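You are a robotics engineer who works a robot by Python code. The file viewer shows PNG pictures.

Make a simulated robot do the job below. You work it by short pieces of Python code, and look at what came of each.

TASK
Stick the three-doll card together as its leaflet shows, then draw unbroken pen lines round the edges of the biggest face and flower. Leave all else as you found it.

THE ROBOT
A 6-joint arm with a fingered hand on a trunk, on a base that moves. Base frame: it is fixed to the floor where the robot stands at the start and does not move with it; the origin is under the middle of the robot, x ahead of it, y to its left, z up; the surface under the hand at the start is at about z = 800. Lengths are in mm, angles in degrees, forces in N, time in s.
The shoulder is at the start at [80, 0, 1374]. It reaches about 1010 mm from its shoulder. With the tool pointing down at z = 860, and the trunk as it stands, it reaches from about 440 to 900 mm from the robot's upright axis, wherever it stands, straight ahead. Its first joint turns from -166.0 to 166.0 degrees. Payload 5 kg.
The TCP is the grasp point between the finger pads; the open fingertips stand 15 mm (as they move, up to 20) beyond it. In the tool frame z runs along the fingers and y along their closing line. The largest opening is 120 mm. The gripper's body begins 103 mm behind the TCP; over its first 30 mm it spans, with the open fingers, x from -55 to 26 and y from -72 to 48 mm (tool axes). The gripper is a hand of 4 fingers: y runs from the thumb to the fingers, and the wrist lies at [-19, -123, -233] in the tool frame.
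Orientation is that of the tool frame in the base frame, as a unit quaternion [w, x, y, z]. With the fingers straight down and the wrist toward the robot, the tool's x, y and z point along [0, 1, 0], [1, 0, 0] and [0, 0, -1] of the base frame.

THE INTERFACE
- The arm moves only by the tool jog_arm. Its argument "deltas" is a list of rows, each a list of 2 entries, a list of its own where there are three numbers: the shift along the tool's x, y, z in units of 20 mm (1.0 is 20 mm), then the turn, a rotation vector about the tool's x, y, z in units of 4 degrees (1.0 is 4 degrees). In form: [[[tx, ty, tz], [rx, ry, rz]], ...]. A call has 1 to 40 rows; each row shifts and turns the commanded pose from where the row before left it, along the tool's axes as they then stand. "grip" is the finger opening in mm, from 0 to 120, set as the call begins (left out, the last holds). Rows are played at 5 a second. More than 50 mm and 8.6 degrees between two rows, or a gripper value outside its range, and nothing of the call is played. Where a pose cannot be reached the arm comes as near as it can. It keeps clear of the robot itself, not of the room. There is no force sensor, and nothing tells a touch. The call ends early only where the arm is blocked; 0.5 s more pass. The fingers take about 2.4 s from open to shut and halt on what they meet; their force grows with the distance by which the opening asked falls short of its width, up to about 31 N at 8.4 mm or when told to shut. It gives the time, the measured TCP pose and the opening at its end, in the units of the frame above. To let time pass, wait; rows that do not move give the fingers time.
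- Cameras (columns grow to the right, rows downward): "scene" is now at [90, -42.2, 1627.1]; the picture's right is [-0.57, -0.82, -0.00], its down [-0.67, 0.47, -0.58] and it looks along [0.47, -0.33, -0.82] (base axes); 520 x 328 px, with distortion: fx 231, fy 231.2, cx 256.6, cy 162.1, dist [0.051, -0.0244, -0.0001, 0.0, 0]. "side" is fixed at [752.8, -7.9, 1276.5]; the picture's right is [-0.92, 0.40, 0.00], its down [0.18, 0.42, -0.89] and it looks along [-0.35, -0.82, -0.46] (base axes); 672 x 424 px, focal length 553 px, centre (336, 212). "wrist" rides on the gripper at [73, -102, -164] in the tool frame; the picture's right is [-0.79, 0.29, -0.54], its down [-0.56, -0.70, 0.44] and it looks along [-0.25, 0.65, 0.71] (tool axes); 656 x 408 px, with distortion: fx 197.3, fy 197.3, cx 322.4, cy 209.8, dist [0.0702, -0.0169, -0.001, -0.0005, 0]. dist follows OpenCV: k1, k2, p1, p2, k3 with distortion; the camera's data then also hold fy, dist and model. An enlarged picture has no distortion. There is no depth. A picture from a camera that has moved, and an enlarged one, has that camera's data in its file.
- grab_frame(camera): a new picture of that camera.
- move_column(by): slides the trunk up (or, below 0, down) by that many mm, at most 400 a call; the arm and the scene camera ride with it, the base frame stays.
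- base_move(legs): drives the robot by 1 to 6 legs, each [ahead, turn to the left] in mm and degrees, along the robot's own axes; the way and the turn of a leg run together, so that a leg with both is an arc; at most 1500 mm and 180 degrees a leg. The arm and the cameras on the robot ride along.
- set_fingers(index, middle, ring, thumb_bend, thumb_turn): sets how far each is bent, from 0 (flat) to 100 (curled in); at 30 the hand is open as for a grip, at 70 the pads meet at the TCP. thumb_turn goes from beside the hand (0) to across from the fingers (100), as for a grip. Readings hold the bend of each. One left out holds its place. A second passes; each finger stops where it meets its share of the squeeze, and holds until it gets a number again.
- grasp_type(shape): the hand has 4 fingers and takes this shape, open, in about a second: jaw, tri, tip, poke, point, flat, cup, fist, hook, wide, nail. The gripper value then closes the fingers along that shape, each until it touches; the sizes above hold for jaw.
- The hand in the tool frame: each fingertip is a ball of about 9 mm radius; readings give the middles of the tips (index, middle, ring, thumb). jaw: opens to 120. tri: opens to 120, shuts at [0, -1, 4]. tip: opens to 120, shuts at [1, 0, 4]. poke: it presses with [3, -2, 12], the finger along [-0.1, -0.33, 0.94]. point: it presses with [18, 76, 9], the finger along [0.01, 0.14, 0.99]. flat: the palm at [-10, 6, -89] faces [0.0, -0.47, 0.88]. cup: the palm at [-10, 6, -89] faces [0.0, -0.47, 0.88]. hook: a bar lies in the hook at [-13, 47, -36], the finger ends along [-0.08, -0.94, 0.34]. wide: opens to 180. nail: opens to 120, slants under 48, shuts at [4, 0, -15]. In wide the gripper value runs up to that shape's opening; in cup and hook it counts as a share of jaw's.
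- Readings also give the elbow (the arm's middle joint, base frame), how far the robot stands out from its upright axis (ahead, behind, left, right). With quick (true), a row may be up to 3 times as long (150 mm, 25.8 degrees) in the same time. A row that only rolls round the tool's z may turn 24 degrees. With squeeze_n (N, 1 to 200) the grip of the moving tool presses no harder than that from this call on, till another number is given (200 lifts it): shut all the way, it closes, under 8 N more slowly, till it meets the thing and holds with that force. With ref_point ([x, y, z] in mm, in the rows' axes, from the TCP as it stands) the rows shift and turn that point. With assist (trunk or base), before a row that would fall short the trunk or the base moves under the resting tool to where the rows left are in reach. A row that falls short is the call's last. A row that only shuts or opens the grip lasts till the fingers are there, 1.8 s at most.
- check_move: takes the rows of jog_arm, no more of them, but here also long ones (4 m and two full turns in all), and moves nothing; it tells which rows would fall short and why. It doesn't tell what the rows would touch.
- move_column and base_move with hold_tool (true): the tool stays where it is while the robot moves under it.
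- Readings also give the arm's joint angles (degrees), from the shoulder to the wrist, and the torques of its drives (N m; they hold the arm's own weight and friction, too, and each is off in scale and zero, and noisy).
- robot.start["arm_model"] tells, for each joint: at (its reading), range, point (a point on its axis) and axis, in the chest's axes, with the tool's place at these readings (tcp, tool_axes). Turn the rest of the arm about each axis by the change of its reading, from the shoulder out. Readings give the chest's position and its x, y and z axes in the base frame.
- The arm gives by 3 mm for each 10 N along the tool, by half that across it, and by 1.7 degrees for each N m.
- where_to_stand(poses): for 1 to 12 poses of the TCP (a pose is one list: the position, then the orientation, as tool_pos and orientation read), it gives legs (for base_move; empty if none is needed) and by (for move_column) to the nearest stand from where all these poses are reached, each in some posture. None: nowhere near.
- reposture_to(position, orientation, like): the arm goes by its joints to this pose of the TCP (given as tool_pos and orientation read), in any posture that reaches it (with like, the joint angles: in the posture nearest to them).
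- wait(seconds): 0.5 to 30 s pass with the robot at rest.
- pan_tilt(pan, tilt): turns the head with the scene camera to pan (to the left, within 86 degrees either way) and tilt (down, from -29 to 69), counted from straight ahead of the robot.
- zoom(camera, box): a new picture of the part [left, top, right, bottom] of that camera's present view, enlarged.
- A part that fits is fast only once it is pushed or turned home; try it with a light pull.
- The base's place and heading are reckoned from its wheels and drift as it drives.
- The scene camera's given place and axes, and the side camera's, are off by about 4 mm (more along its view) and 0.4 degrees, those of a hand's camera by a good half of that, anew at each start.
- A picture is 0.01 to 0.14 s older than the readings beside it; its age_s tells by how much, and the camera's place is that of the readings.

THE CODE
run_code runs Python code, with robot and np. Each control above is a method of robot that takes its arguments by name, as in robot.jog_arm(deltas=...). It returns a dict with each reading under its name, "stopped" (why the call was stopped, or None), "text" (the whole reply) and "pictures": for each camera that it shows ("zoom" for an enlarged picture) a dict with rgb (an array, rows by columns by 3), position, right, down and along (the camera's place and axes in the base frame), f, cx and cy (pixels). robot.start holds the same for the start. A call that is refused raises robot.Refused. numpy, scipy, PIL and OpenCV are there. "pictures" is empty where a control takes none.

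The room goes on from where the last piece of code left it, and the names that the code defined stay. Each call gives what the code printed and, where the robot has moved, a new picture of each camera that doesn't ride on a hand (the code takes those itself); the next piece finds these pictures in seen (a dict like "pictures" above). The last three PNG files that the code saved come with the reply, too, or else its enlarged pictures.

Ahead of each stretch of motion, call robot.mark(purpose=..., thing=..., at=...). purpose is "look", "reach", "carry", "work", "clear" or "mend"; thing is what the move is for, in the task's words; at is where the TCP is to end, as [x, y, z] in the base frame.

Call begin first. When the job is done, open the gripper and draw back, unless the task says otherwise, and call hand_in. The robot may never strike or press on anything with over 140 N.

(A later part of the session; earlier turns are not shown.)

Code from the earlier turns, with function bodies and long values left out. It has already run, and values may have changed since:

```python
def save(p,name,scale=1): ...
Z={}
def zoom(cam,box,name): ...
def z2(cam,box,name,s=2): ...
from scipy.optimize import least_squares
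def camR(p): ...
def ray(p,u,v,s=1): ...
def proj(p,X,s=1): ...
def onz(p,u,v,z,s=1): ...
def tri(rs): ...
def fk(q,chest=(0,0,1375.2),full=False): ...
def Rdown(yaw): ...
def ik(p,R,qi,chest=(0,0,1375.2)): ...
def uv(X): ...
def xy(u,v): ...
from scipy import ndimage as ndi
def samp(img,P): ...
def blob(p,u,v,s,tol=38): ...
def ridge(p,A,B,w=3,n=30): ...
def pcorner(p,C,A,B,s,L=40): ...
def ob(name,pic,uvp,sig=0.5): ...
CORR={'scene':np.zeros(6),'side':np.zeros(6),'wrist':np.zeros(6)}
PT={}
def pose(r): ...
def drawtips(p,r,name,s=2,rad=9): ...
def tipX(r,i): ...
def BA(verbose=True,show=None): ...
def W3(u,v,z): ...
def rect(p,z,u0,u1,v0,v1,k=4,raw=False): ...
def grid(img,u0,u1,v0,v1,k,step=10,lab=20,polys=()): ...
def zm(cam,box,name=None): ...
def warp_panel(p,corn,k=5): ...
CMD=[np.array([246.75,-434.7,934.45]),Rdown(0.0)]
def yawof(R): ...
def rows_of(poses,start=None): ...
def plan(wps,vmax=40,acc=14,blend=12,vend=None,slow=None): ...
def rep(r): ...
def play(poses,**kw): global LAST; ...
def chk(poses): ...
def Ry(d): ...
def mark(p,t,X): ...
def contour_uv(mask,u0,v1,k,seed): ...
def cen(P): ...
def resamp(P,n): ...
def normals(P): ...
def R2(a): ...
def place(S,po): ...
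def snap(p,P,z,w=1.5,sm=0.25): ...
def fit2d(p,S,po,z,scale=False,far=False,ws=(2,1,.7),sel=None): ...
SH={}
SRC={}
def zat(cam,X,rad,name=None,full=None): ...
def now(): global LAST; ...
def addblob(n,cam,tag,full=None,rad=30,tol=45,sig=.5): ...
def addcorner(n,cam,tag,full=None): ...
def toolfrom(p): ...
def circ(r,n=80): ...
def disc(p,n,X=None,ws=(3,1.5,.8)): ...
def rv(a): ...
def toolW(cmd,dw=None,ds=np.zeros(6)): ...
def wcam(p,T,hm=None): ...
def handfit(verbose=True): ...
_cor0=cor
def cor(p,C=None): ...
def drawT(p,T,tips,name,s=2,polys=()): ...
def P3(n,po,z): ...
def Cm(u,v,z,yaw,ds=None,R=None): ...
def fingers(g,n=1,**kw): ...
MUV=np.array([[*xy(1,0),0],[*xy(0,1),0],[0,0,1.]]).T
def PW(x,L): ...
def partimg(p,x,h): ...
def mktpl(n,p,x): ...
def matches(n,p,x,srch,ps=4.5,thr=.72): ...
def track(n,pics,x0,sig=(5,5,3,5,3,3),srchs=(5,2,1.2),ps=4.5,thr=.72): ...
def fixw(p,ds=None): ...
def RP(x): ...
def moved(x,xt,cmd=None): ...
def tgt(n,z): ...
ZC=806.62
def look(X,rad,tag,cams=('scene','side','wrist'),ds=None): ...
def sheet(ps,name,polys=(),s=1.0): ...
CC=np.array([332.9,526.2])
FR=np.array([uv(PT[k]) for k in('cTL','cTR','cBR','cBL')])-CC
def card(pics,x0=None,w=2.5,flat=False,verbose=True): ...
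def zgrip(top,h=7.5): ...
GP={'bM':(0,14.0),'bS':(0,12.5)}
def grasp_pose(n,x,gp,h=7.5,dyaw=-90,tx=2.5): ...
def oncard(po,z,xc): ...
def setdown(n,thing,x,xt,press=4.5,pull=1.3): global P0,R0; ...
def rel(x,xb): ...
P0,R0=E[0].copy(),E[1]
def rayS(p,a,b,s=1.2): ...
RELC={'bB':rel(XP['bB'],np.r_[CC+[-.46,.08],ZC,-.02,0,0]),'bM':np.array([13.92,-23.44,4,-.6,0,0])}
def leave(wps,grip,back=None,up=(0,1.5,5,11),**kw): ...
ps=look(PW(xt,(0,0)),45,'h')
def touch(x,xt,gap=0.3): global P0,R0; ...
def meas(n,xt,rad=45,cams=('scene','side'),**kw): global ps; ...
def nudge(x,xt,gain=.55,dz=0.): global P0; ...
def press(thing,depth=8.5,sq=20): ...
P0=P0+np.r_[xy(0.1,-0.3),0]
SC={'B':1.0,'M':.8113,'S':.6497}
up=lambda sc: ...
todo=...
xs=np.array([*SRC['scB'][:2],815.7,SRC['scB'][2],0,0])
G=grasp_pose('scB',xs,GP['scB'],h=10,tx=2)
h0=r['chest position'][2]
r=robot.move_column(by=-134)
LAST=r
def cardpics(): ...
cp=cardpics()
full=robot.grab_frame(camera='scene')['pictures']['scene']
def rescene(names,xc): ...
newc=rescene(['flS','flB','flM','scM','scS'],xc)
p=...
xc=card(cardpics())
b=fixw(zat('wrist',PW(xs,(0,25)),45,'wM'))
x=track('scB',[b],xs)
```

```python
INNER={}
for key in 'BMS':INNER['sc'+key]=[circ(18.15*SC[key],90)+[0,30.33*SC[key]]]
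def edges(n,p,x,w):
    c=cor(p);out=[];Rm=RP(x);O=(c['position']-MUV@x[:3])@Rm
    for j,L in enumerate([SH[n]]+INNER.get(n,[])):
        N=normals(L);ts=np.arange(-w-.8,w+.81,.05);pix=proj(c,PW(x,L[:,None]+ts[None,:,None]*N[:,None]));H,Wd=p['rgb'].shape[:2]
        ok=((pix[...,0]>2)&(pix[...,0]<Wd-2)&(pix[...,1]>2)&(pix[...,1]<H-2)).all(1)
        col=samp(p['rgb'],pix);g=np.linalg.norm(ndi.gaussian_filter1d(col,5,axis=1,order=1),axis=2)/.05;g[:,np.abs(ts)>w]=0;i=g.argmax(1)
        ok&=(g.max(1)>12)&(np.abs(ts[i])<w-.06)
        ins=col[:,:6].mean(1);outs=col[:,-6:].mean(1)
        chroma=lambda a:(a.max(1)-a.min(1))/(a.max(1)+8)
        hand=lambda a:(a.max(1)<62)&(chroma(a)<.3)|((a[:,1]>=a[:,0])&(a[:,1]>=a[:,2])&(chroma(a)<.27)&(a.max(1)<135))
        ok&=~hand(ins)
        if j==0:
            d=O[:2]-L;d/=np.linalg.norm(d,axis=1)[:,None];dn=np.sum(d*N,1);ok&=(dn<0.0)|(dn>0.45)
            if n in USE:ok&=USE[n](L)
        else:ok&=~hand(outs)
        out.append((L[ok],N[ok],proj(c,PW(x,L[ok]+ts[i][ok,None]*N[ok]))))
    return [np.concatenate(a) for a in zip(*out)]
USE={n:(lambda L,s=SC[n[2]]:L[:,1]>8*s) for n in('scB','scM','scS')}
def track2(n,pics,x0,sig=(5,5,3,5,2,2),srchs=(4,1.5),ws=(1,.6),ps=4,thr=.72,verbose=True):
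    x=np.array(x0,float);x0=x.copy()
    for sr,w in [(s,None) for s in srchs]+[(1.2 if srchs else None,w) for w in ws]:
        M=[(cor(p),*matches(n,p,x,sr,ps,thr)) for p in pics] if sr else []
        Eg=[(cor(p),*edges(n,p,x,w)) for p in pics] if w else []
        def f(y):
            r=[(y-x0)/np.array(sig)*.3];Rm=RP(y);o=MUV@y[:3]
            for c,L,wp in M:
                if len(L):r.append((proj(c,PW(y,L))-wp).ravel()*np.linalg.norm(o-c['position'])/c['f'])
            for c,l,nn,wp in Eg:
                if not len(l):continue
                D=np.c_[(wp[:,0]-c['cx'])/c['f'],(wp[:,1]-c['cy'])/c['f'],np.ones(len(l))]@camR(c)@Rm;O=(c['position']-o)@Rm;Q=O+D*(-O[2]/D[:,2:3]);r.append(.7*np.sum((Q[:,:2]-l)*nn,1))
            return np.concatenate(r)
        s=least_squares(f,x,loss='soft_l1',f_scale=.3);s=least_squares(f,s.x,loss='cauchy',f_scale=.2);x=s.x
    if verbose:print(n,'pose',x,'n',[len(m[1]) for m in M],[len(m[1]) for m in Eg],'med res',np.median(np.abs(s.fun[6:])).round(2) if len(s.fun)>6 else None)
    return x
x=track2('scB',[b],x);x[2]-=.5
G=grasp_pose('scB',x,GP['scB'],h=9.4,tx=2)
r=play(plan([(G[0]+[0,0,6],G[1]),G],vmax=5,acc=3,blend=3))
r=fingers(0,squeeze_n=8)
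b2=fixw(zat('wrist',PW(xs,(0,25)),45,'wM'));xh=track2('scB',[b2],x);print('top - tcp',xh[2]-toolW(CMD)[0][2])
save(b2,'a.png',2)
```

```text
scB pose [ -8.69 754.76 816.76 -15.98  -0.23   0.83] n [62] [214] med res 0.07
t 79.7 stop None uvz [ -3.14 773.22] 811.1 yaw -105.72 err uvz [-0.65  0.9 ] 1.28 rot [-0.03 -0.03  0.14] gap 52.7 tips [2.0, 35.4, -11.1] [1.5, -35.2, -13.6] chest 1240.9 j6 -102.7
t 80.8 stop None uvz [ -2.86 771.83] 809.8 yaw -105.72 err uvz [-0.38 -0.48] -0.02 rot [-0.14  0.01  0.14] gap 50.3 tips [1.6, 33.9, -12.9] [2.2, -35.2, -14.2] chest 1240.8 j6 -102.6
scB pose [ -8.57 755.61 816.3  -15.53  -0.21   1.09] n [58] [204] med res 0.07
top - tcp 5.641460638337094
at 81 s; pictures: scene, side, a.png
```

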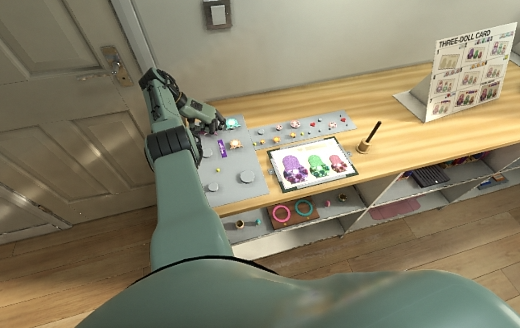

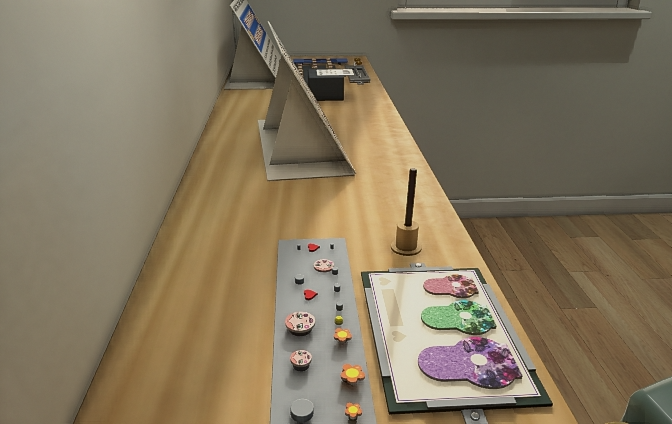

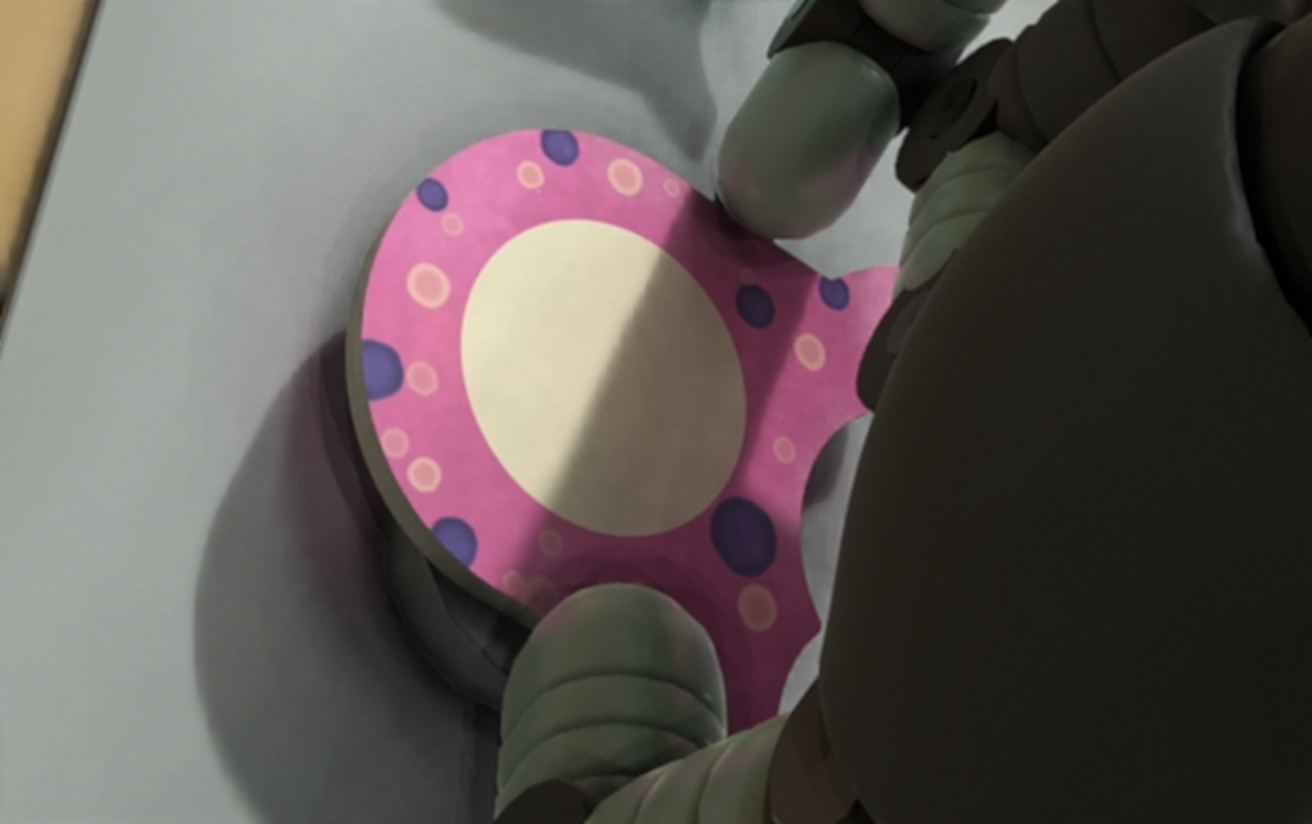

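```python
def base_pose(key,xc,z):
    b=RELC[key];return oncard([*(b[:2]+CC),b[3]],z,xc)
def flat(x,lim=1.3):
    y=np.array(x,float)
    for i in(4,5):
        if abs(y[i])<lim:y[i]=0
    return y
def OFF(u):return np.array([np.interp(u,[260,420],[0.8,1.3]),0,0.3,0,0,0])
def carry(thing,xh,xt,hover=4.5,lift=24,piv=(0,0)):
    E=moved(flat(xh),xt+[0,0,hover,0,0,0]-OFF(xt[0]));mark('carry',thing,E[0]-[0,0,hover])
    d=E[0]-CMD[0];d[2]=0;d/=np.linalg.norm(d);zt=max(CMD[0][2]+lift,E[0][2]+18)
    A=CMD[0].copy();A[2]=zt-6;B=E[0].copy();B[2]=zt-4
    pl=plan([(A,CMD[1]),(B,E[1]),E],vmax=38,acc=10,vend=(10,6),blend=7,slow=(6,4));pl.append(pl[-1])
    c=robot.check_move(deltas=rows_of(pl))
    if 'every row is in reach' not in c['text']:print(c['text']);raise RuntimeError('reach')
    return play(pl)
def meas2(n,xg,xt,rad=45,ctr=(0,0),cams=('scene','side','wrist'),**kw):
    global ps
    ps=look(PW(xg,ctr),rad,'h',cams);x=track2(n,[p for p in ps if p['cam']!='wrist'],xg,**kw)
    print('   off',x-xt,'at grip/ctr',uv(PW(x,ctr))-uv(PW(xt,ctr)),(PW(x,ctr)-PW(xt,ctr))[2].round(2));return x
xt=base_pose('bB',xc,ZC+8)
r=carry('big scarf',xh,xt)
x=meas2('scB',xt+[0,0,4.5,0,0,0],xt,ctr=(0,25));[track2('scB',[p],x) for p in ps]
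sheet(ps,'a.png',[(PW(x,SH['scB']),(0,255,255))],1.2)
```

```text
would fall short: row 7 (row 7: joint 5 at its end (1 is at the shoulder); short by 13.0 mm and 0.0 degrees; another posture of the arm reaches the last pose; with assist the robot looks for a place from which the rows are in reach)
fingertips at the last pose, as now bent (base frame): [[408.0, -454.0, 825.0], [408.0, -414.0, 874.0], [389.0, -403.0, 883.0], [431.0, -389.0, 825.0]]
Traceback (most recent call last):
  File "code55", line 23, in <module>
    r=carry('big scarf',xh,xt)
  File "code55", line 16, in carry
    if 'every row is in reach' not in c['text']:print(c['text']);raise RuntimeError('reach')
                                                                 ^^^^^^^^^^^^^^^^^^^^^^^^^^^
RuntimeError: reach
at 81 s; pictures: scene, side
```

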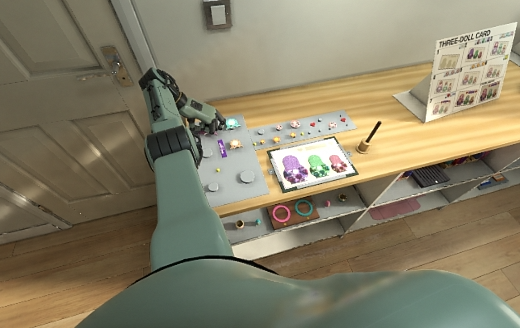

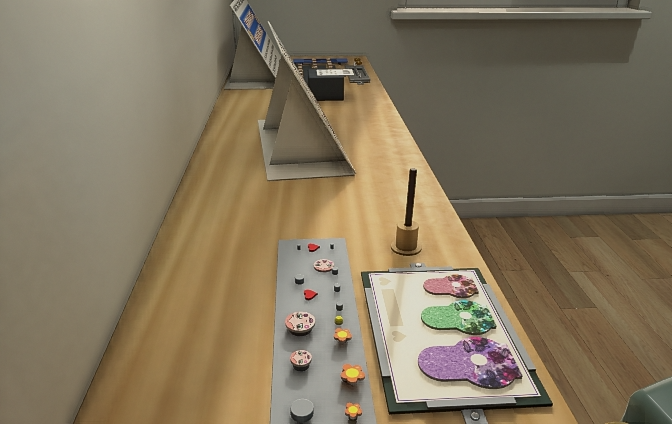

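```python
def carry(thing,xh,xt,hover=4.5,lift=24,via=()):
    E=moved(flat(xh),xt+[0,0,hover,0,0,0]-OFF(xt[0]));mark('carry',thing,E[0]-[0,0,hover])
    zt=max(CMD[0][2]+lift,E[0][2]+18)
    A=CMD[0].copy();A[2]=zt-6;B=E[0].copy();B[2]=zt-4
    pl=plan([(A,CMD[1])]+[(W3(u,v,zt-5),Ry(yw)) for u,v,yw in via]+[(B,E[1]),E],vmax=38,acc=10,vend=(10,6),blend=7 if not via else 9,slow=(6,4));pl.append(pl[-1])
    c=robot.check_move(deltas=rows_of(pl))
    if 'every row is in reach' not in c['text']:print(c['text']);raise RuntimeError('reach')
    return play(pl)
r=carry('big scarf',xh,xt,via=[(150,690,-88)])
x=meas2('scB',xt+[0,0,4.5,0,0,0],xt,ctr=(0,25));[track2('scB',[p],x) for p in ps]
sheet(ps,'a.png',[(PW(x,SH['scB']),(0,255,255))],1.2)
```

```text
t 84.5 stop None uvz [259.27 532.52] 811.3 yaw -90.28 err uvz [-1.17  0.84] -1.63 rot [0.02 0.17 0.19] gap 50.3 tips [1.6, 33.9, -12.9] [2.2, -35.2, -14.2] chest 1240.8 j6 -108.3
scB pose [259.96 513.48 819.5   -0.04  -4.96   1.13] n [26, 31] [42, 202] med res 0.07
   off [ 0.26 -0.15  4.88  0.1  -4.96  1.13] at grip/ctr [ 0.2  -0.24] 2.71
scB pose [260.36 514.14 818.83   0.04  -5.16   0.3 ] n [25] [43] med res 0.1
scB pose [261.95 512.81 817.58  -0.18  -4.93   0.87] n [35] [202] med res 0.07
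scB pose [259.14 514.1  820.38  -0.36  -5.42   1.66] n [58] [205] med res 0.07
at 85 s; pictures: scene, side, a.png
```

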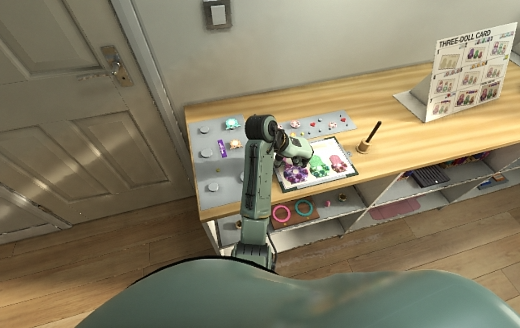

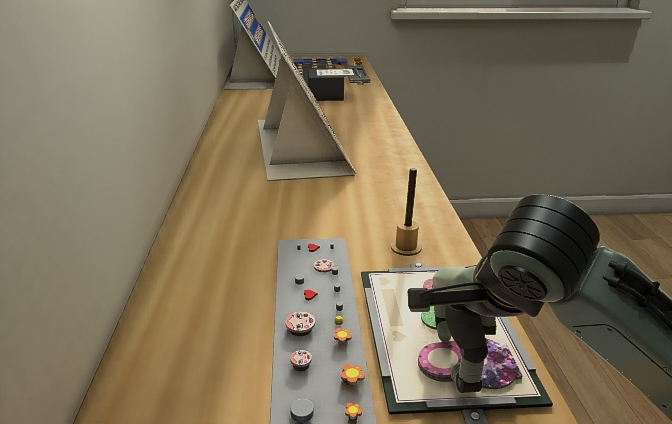

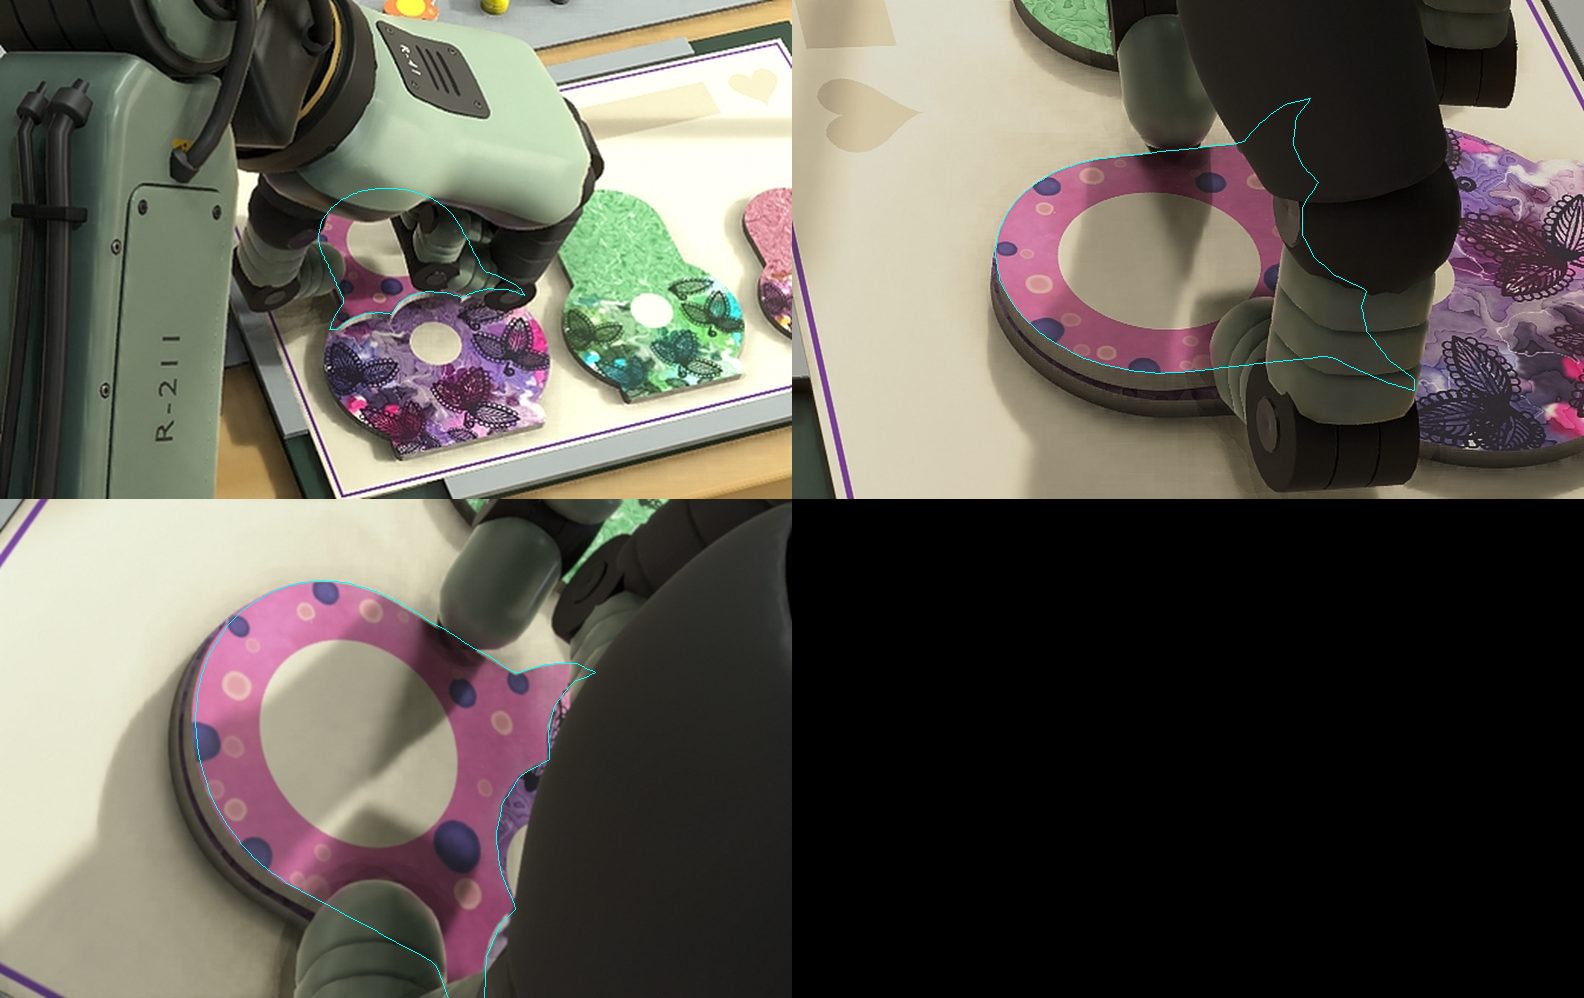

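```python
def adjust(x,xt,hover,gain=1.0,lim=1.3,ctr=(0,0),rot=True):
    """bring the held part to 'hover' mm above its place"""
    y=flat(x,lim)
    if abs(y[3]-xt[3])<0.6 or not rot:y[3]=xt[3]
    if not rot:y[4:]=0
    y[:3]+=MUV.T@(PW(x,ctr)-PW(y,ctr))
    t=xt+[0,0,hover,0,0,0];E=moved(y,t)
    if gain!=1:
        d=(PW(t,ctr)-PW(y,ctr));d[2]=0;E=(E[0]-(1-gain)*d,E[1])
    pl=plan([E],vmax=3,acc=2.5);pl=pl+[pl[-1]]*(2 if len(pl)<3 else 1)
    return play(pl)
r=adjust(x,xt,2.4,ctr=(0,25))
x=meas2('scB',xt+[0,0,2.4,0,0,0],xt,ctr=(0,25))
sheet(ps,'a.png',[(PW(x,SH['scB']),(0,255,255))],1.2)
```

```text
t 85.4 stop None uvz [258.58 533.87] 811.1 yaw -90.32 err uvz [-1.66  1.57] -1.04 rot [-0.22  0.18  0.15] gap 50.3 tips [1.6, 33.9, -12.9] [2.2, -35.2, -14.2] chest 1240.8 j6 -105.4
scB pose [258.99 514.32 817.7   -0.07  -0.97   1.04] n [24, 51] [25, 202] med res 0.07
   off [-0.71  0.69  3.08  0.08 -0.97  1.04] at grip/ctr [-0.75  0.69] 2.65
at 85 s; pictures: scene, side, a.png
```

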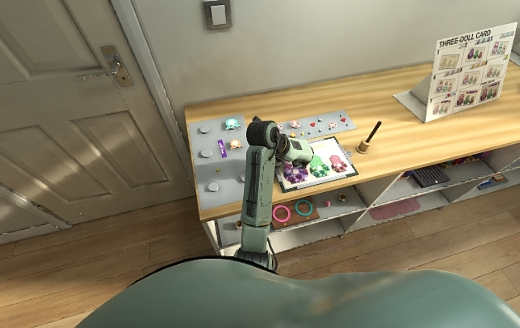

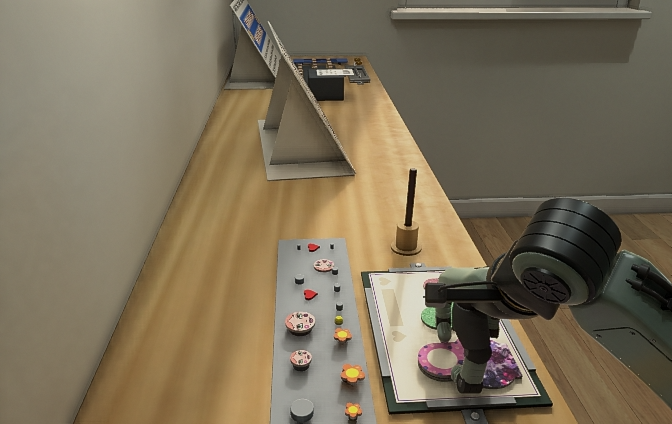

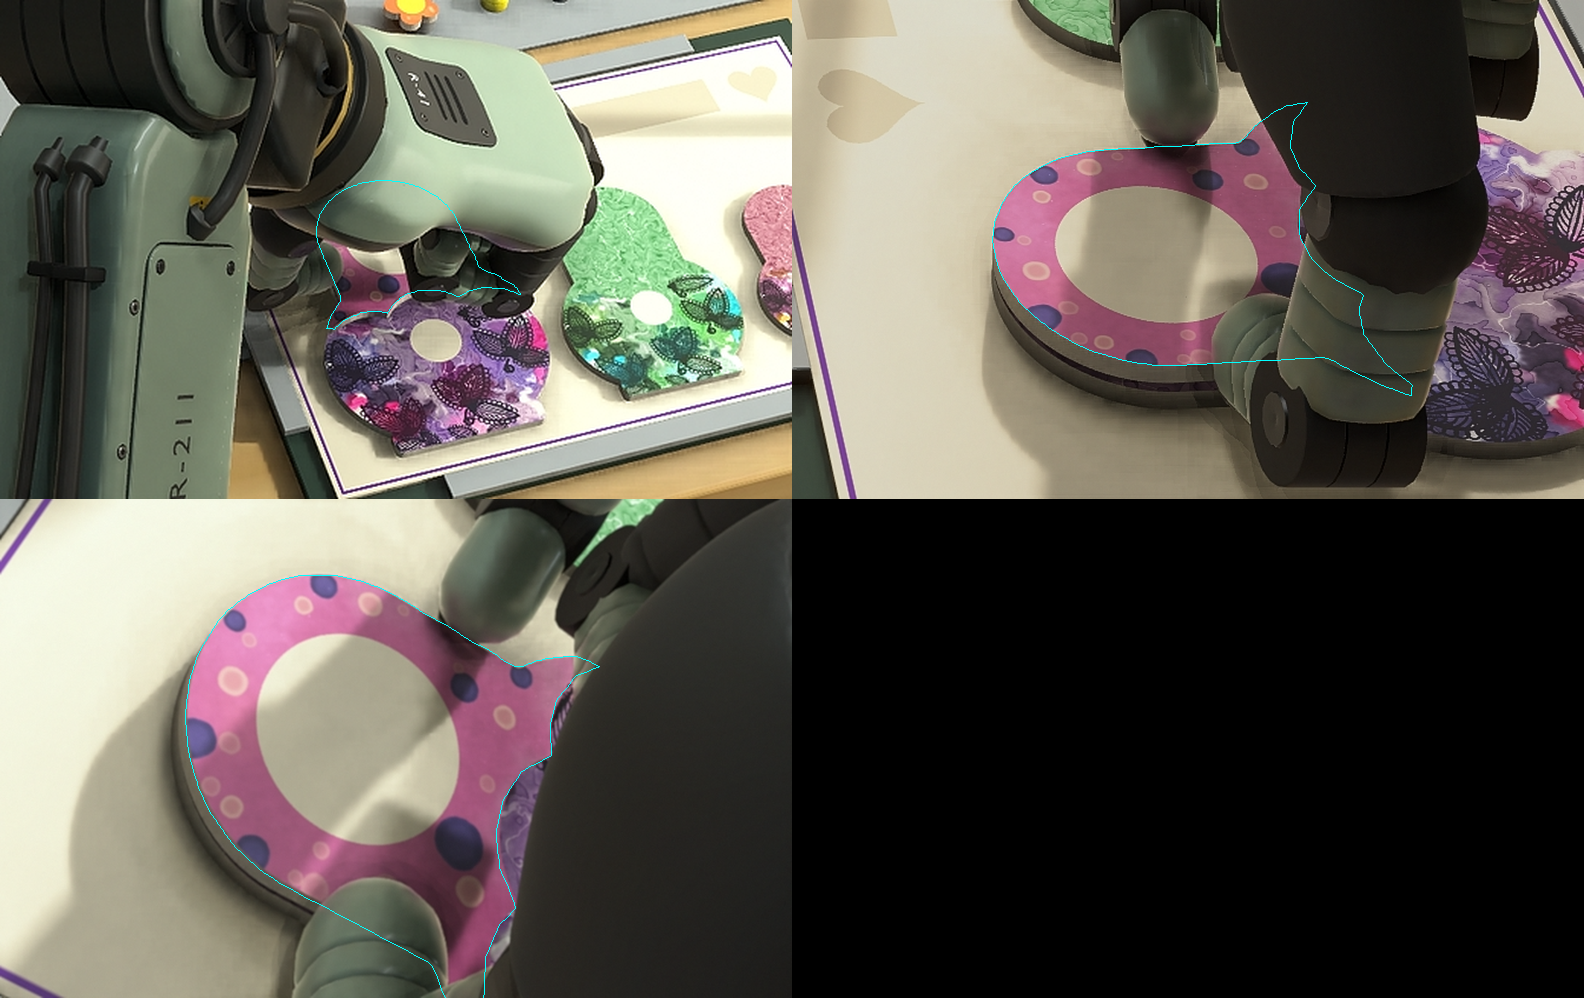

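```python
def align(n,x,xt,ctr=(0,0),rad=45,tol=.5,hover=1.8,tries=2,**kw):
    for i in range(tries):
        e=(PW(x,ctr)-PW(xt,ctr))
        if np.hypot(*e[:2])<tol:break
        adjust(x,xt,hover,gain=.7,ctr=ctr,rot=False)
        y=x.copy();y[:3]+=MUV.T@(PW(xt,ctr)-PW(x,ctr))+[0,0,hover]
        x=meas2(n,y,xt,rad,ctr,**kw)
    return x
def stick(thing,x,xt,ctr=(0,0),depth=2.0,pull=1.4):
    global P0,R0
    gap=(PW(x,ctr)-PW(xt,ctr))[2];P0=CMD[0]-[0,0,gap];R0=CMD[1];mark('work',thing,P0)
    zs=([gap*.5] if gap>2.2 else [])+[0.2,-.7,-1.0,-1.0,-depth*.8,-depth,-depth,-depth,-depth*.4,pull*.4,pull,pull]
    return play([(P0+[0,0,d],R0) for d in zs])
def held(n,xt,want,ctr=(0,0),rad=45,**kw):
    x=meas2(n,xt+[0,0,.7,0,0,0],xt,rad,ctr,**kw);c=card(cardpics());rl=rel(x,c)
    lift=(PW(c,uv(PW(xt,ctr))-CC)[2]-ZC);print('   on card',rl,'want',np.array(want),'card lift here',lift.round(2),'part lift',(PW(x,ctr)-PW(xt,ctr))[2].round(2));return x,c,rl
x=align('scB',x,xt,ctr=(0,25))
if np.hypot(*(PW(x,(0,25))-PW(xt,(0,25)))[:2])<.7:
    stick('big scarf',x,xt,ctr=(0,25));x,c,rl=held('scB',xt,RELC['bB'],ctr=(0,25))
sheet(ps,'a.png',[(PW(x,SH['scB']),(0,255,255))],1.2)
```

```text
t 86.3 stop None uvz [260.29 533.83] 809.8 yaw -90.3 err uvz [-0.48  2.01] -1.49 rot [-0.11  0.16  0.17] gap 50.3 tips [1.6, 33.9, -12.9] [2.2, -35.2, -14.2] chest 1240.8 j6 -105.3
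scB pose [259.21 514.05 816.49  -0.07  -0.86   1.  ] n [23, 50] [26, 203] med res 0.07
   off [-0.49  0.42  1.87  0.08 -0.86  1.  ] at grip/ctr [-0.53  0.42] 1.5
t 87.1 stop None uvz [259.72 533.63] 811.1 yaw -90.3 err uvz [-1.41  2.11] -0.5 rot [-0.22  0.18  0.17] gap 50.3 tips [1.6, 33.9, -12.9] [2.2, -35.2, -14.2] chest 1240.8 j6 -105.4
scB pose [260.05 512.87 816.99  -0.01  -0.7    0.95] n [23, 50] [23, 201] med res 0.07
   off [ 0.35 -0.76  2.37  0.14 -0.7   0.95] at grip/ctr [ 0.29 -0.76] 2.07
at 87 s; pictures: scene, side, a.png
```

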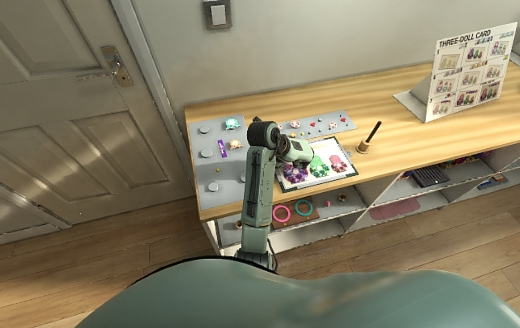

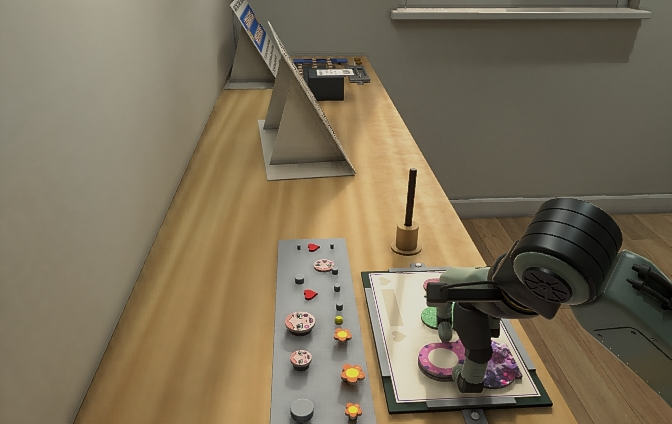

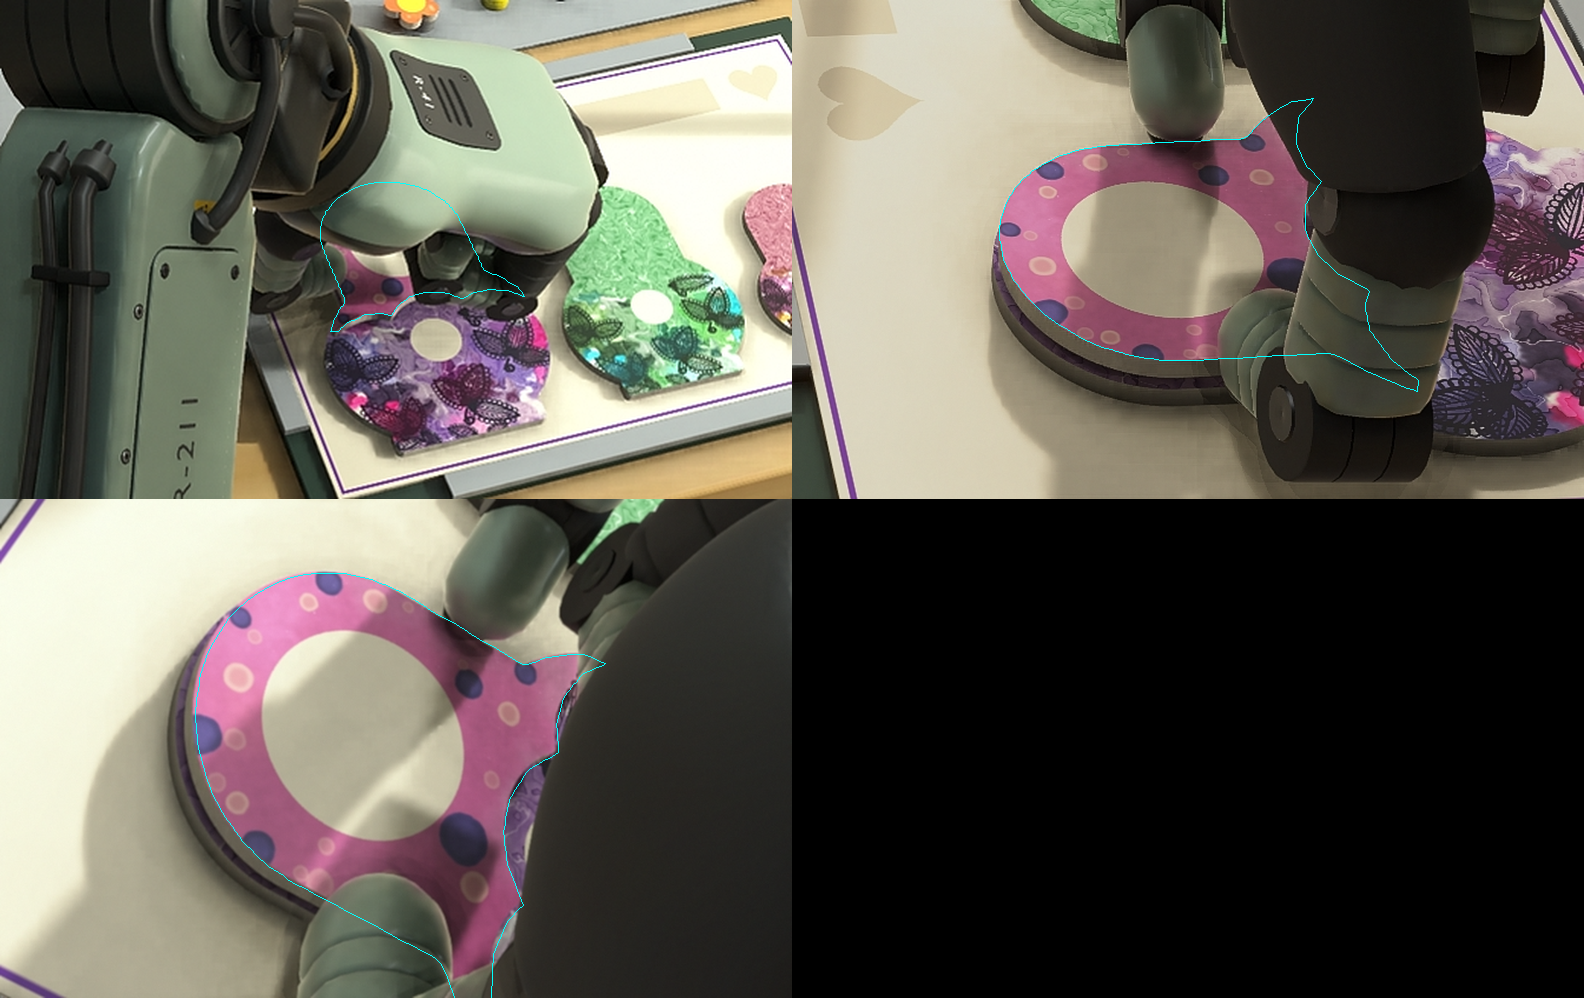

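```python
stick('big scarf',x,xt,ctr=(0,25));x,c,rl=held('scB',xt,RELC['bB'],ctr=(0,25))
sheet(ps,'a.png',[(PW(x,SH['scB']),(0,255,255))],1.2)
```

```text
t 89.6 stop None uvz [260.82 532.  ] 809.1 yaw -90.3 err uvz [-0.31  0.48] -1.83 rot [-0.2   0.29  0.16] gap 50.2 tips [1.6, 33.9, -12.9] [2.2, -35.2, -14.2] chest 1240.8 j6 -105.1
scB pose [260.09 512.95 814.93   0.    -0.21   0.75] n [24, 51] [28, 201] med res 0.07
   off [ 0.39 -0.68  0.31  0.15 -0.21  0.75] at grip/ctr [ 0.32 -0.68] 0.22
card d [-0.29  0.07  0.25 -0.15 -0.04  0.14] n [288, 292] res 0.08
   on card [-72.51 -13.52   7.88   0.15  -0.17   0.61] want [-73.1  -12.82   4.    -0.02   0.     0.  ] card lift here 0.42 part lift 0.22
at 90 s; pictures: scene, side, a.png
```

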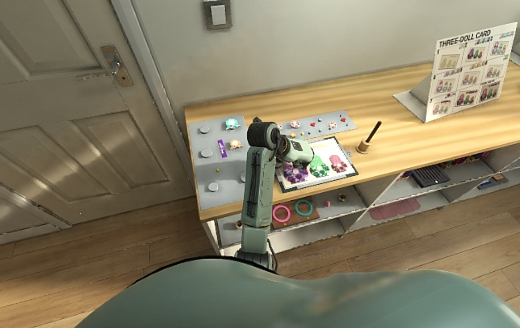

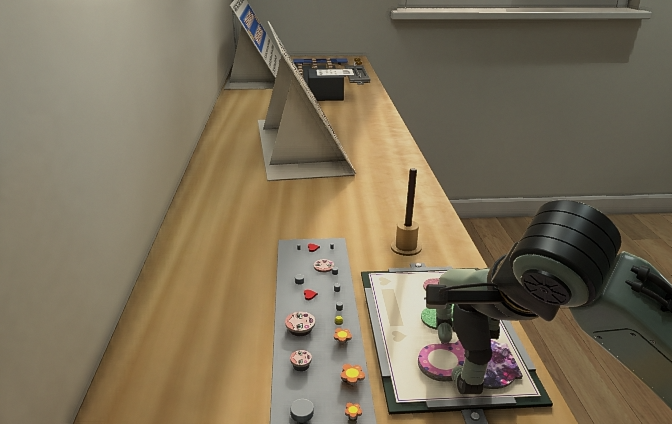

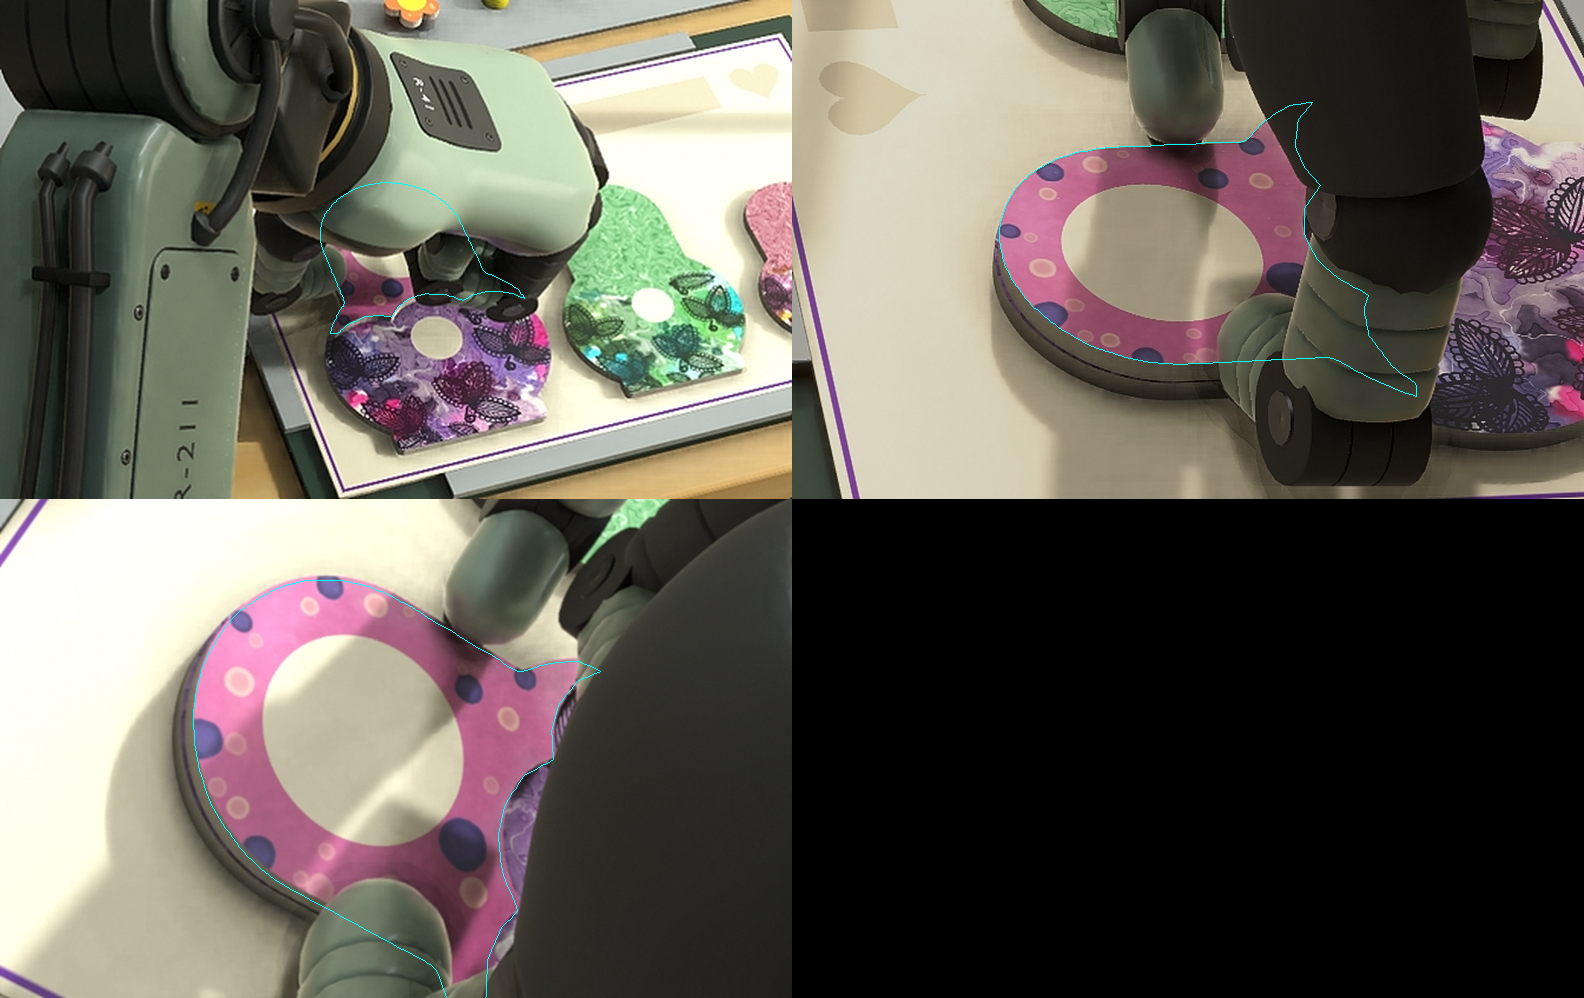

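```python
RELC['scB']=np.array([rl[0],rl[1],8,rl[3],0,0])
def srcpose(n,z=815.7):return np.array([*SRC[n][:2],z,SRC[n][2],0,0])
def goto_part(n,thing,G,grip,hov=11,via=(),zt=None,first=(0,1.2,4.5,10)):
    zt=zt or max(CMD[0][2]+22,G[0][2]+20);A=CMD[0].copy();A[2]=zt;B=G[0].copy();B[2]=zt
    mark('reach',thing,G[0])
    return leave([(A,CMD[1])]+[(W3(u,v,zt),Ry(yw)) for u,v,yw in via]+[(B,G[1]),(G[0]+[0,0,hov],G[1])],grip,up=first,blend=8,vmax=42)
n='scM';xs=srcpose(n);G=grasp_pose(n,xs,GP[n],h=8.3)
r=goto_part(n,'middle scarf',G,55,via=[(190,670,-86)])
xc=card(cardpics());x=meas2('scB',base_pose('scB',xc,ZC+8),base_pose('bB',xc,ZC+8),ctr=(0,25),cams=('scene','side'));print(rel(x,xc))
b=fixw(zat('wrist',PW(xs,(0,20)),40,'wM'));x=track2(n,[b],xs);print(x-xs)
sheet([b]+ps,'a.png',[(PW(x,SH[n]),(255,0,0))],1.2)
```

```text
t 93.5 stop None uvz [ 94.63 779.06] 818.5 yaw -86.44 err uvz [-0.4   1.05] -1.02 rot [0.01 0.16 0.4 ] gap 54.9 tips [0.3, 37.3, -8.2] [1.7, -36.7, -9.5] chest 1240.8 j6 -98.8
card d [-0.18 -0.02 -0.07 -0.08 -0.11 -0.01] n [266, 402] res 0.08
scB pose [260.16 512.74 814.63   0.22  -0.18   0.63] n [114, 109] [210, 232] med res 0.07
   off [ 0.56 -0.72  0.01  0.31 -0.18  0.63] at grip/ctr [ 0.42 -0.72] -0.07
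[-72.54 -13.56   8.07   0.3   -0.07   0.64]
scM pose [ 95.33 764.9  816.95   2.42  -0.24   1.12] n [40] [186] med res 0.04
[ 0.18  0.91  1.25 -0.62 -0.24  1.12]
at 94 s; pictures: scene, side, a.png
```

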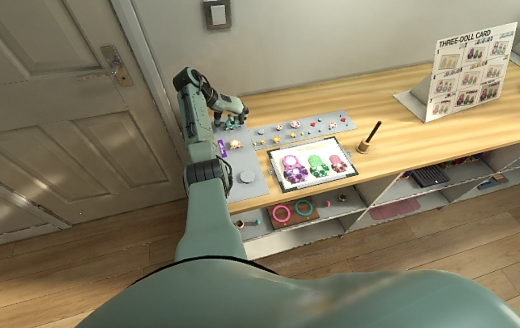

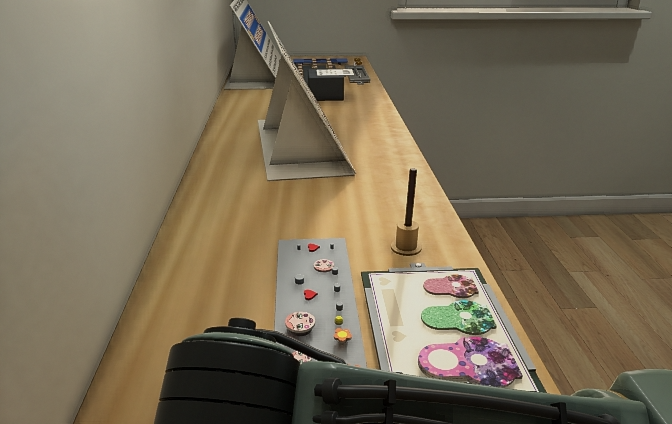

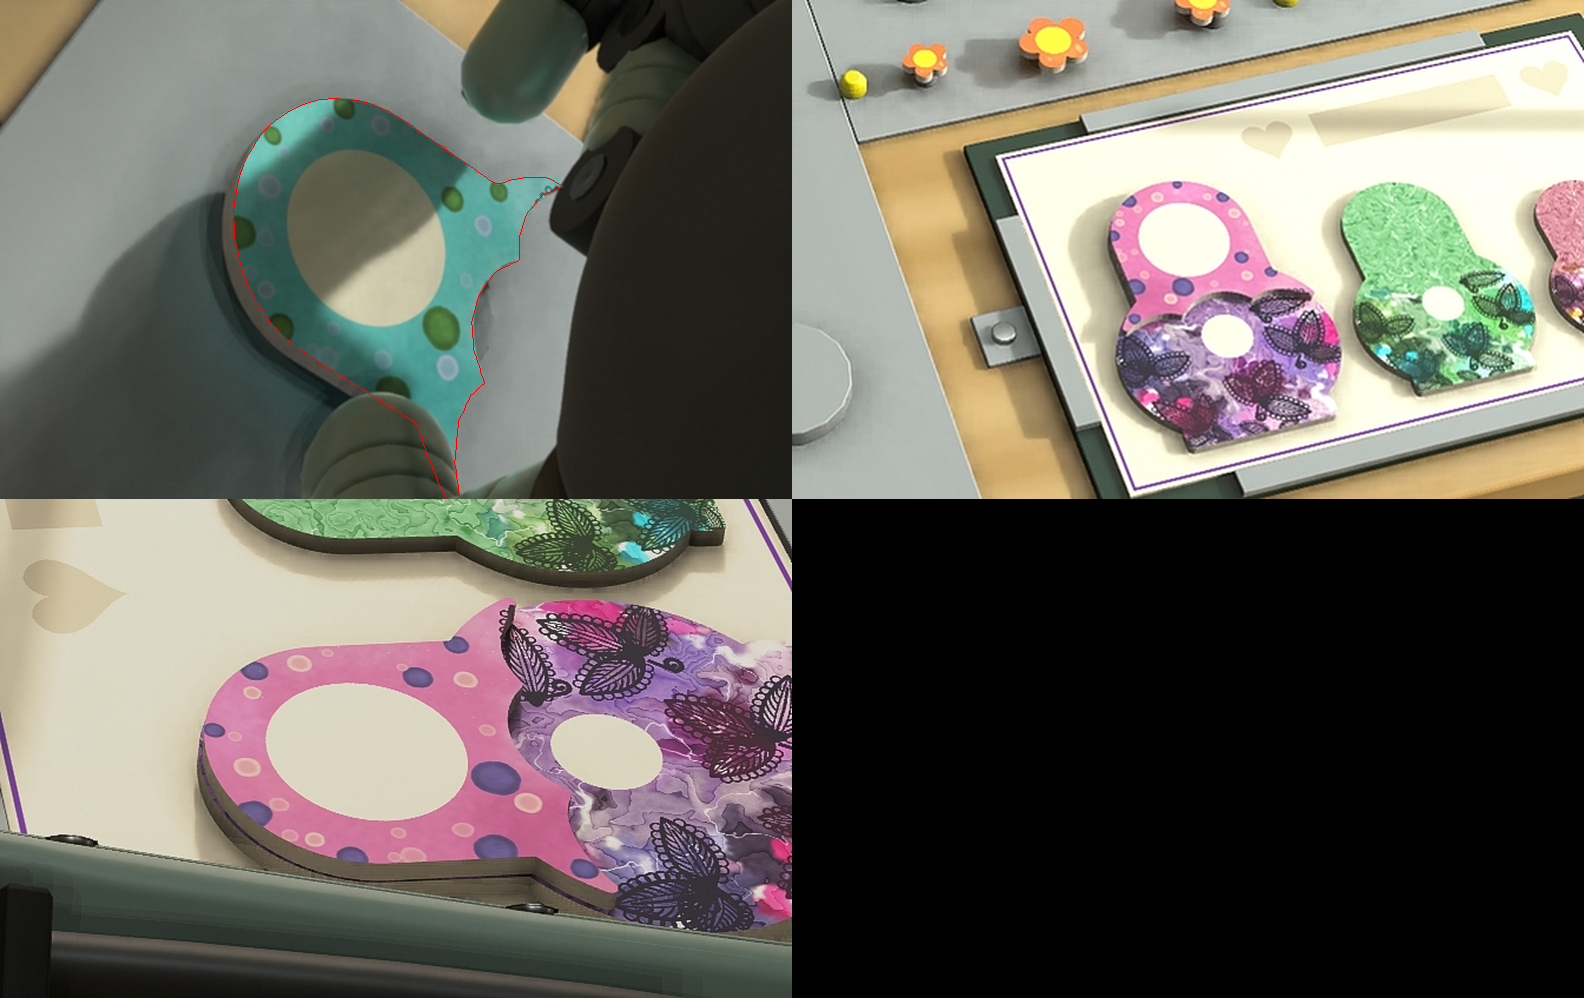

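```python
def pick(n,x,opening,h=8.4,dyaw=-90,tx=2.5,sq=8,ctr=None,rad=40,dz=-.5,mingap=0,**kw):
    global G,b2
    x=x.copy();x[2]+=dz;G=grasp_pose(n,x,GP[n],h=h,dyaw=dyaw,tx=tx)
    play(plan([(G[0]+[0,0,5],G[1]),G],vmax=5,acc=3,blend=2),**({} if opening is None else {'grip':opening}))
    r=fingers(0,squeeze_n=sq)
    b2=fixw(zat('wrist',PW(x,GP[n]),rad,'wM'));xh=track2(n,[b2],x,**kw);print('top - tcp',PW(xh,GP[n])[2]-toolW(CMD)[0][2])
    assert r['finger_gap']>mingap,'missed'
    return xh
xh=pick(n,x,46,mingap=35)
xt=base_pose('bM',xc,ZC+8)+[0.3,0,0,0.2,0,0]
r=carry('middle scarf',xh,xt,hover=5)
x=meas2(n,xt+[0,0,5,0,0,0],xt,ctr=(0,20),rad=40)
sheet(ps+[b2],'a.png',[(PW(x,SH[n]),(0,255,255))],1.2)
```

```text
t 94.8 stop None uvz [ 93.16 779.92] 806.8 yaw -87.5 err uvz [-2.2   0.99] -2.57 rot [ 0.13  0.14 -0.04] gap 43.9 tips [3.2, 30.8, -14.2] [2.0, -31.9, -16.1] chest 1240.8 j6 -97.7
t 95.9 stop None uvz [ 93.04 779.67] 807.1 yaw -87.5 err uvz [-2.33  0.73] -2.27 rot [ 0.13  0.14 -0.04] gap 39.3 tips [3.9, 28.1, -14.7] [3.3, -30.4, -15.7] chest 1240.8 j6 -97.7
scM pose [ 94.3  764.8  817.32   1.36  -0.17   0.76] n [31] [154] med res 0.04
top - tcp 7.42847004628959
t 99.8 stop None uvz [347.22 517.65] 810.0 yaw -89.23 err uvz [-0.75  0.27] -1.89 rot [-0.12  0.07  0.07] gap 39.0 tips [3.9, 28.1, -14.7] [3.3, -30.4, -15.7] chest 1240.8 j6 -101.4
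scM pose [346.06 501.34 818.04  -0.41  -2.14  -0.09] n [24, 17] [63, 162] med res 0.07
   off [-0.85 -1.38  3.42  0.07 -2.14 -0.09] at grip/ctr [-0.88 -1.39] 2.67
at 100 s; pictures: scene, side, a.png
```

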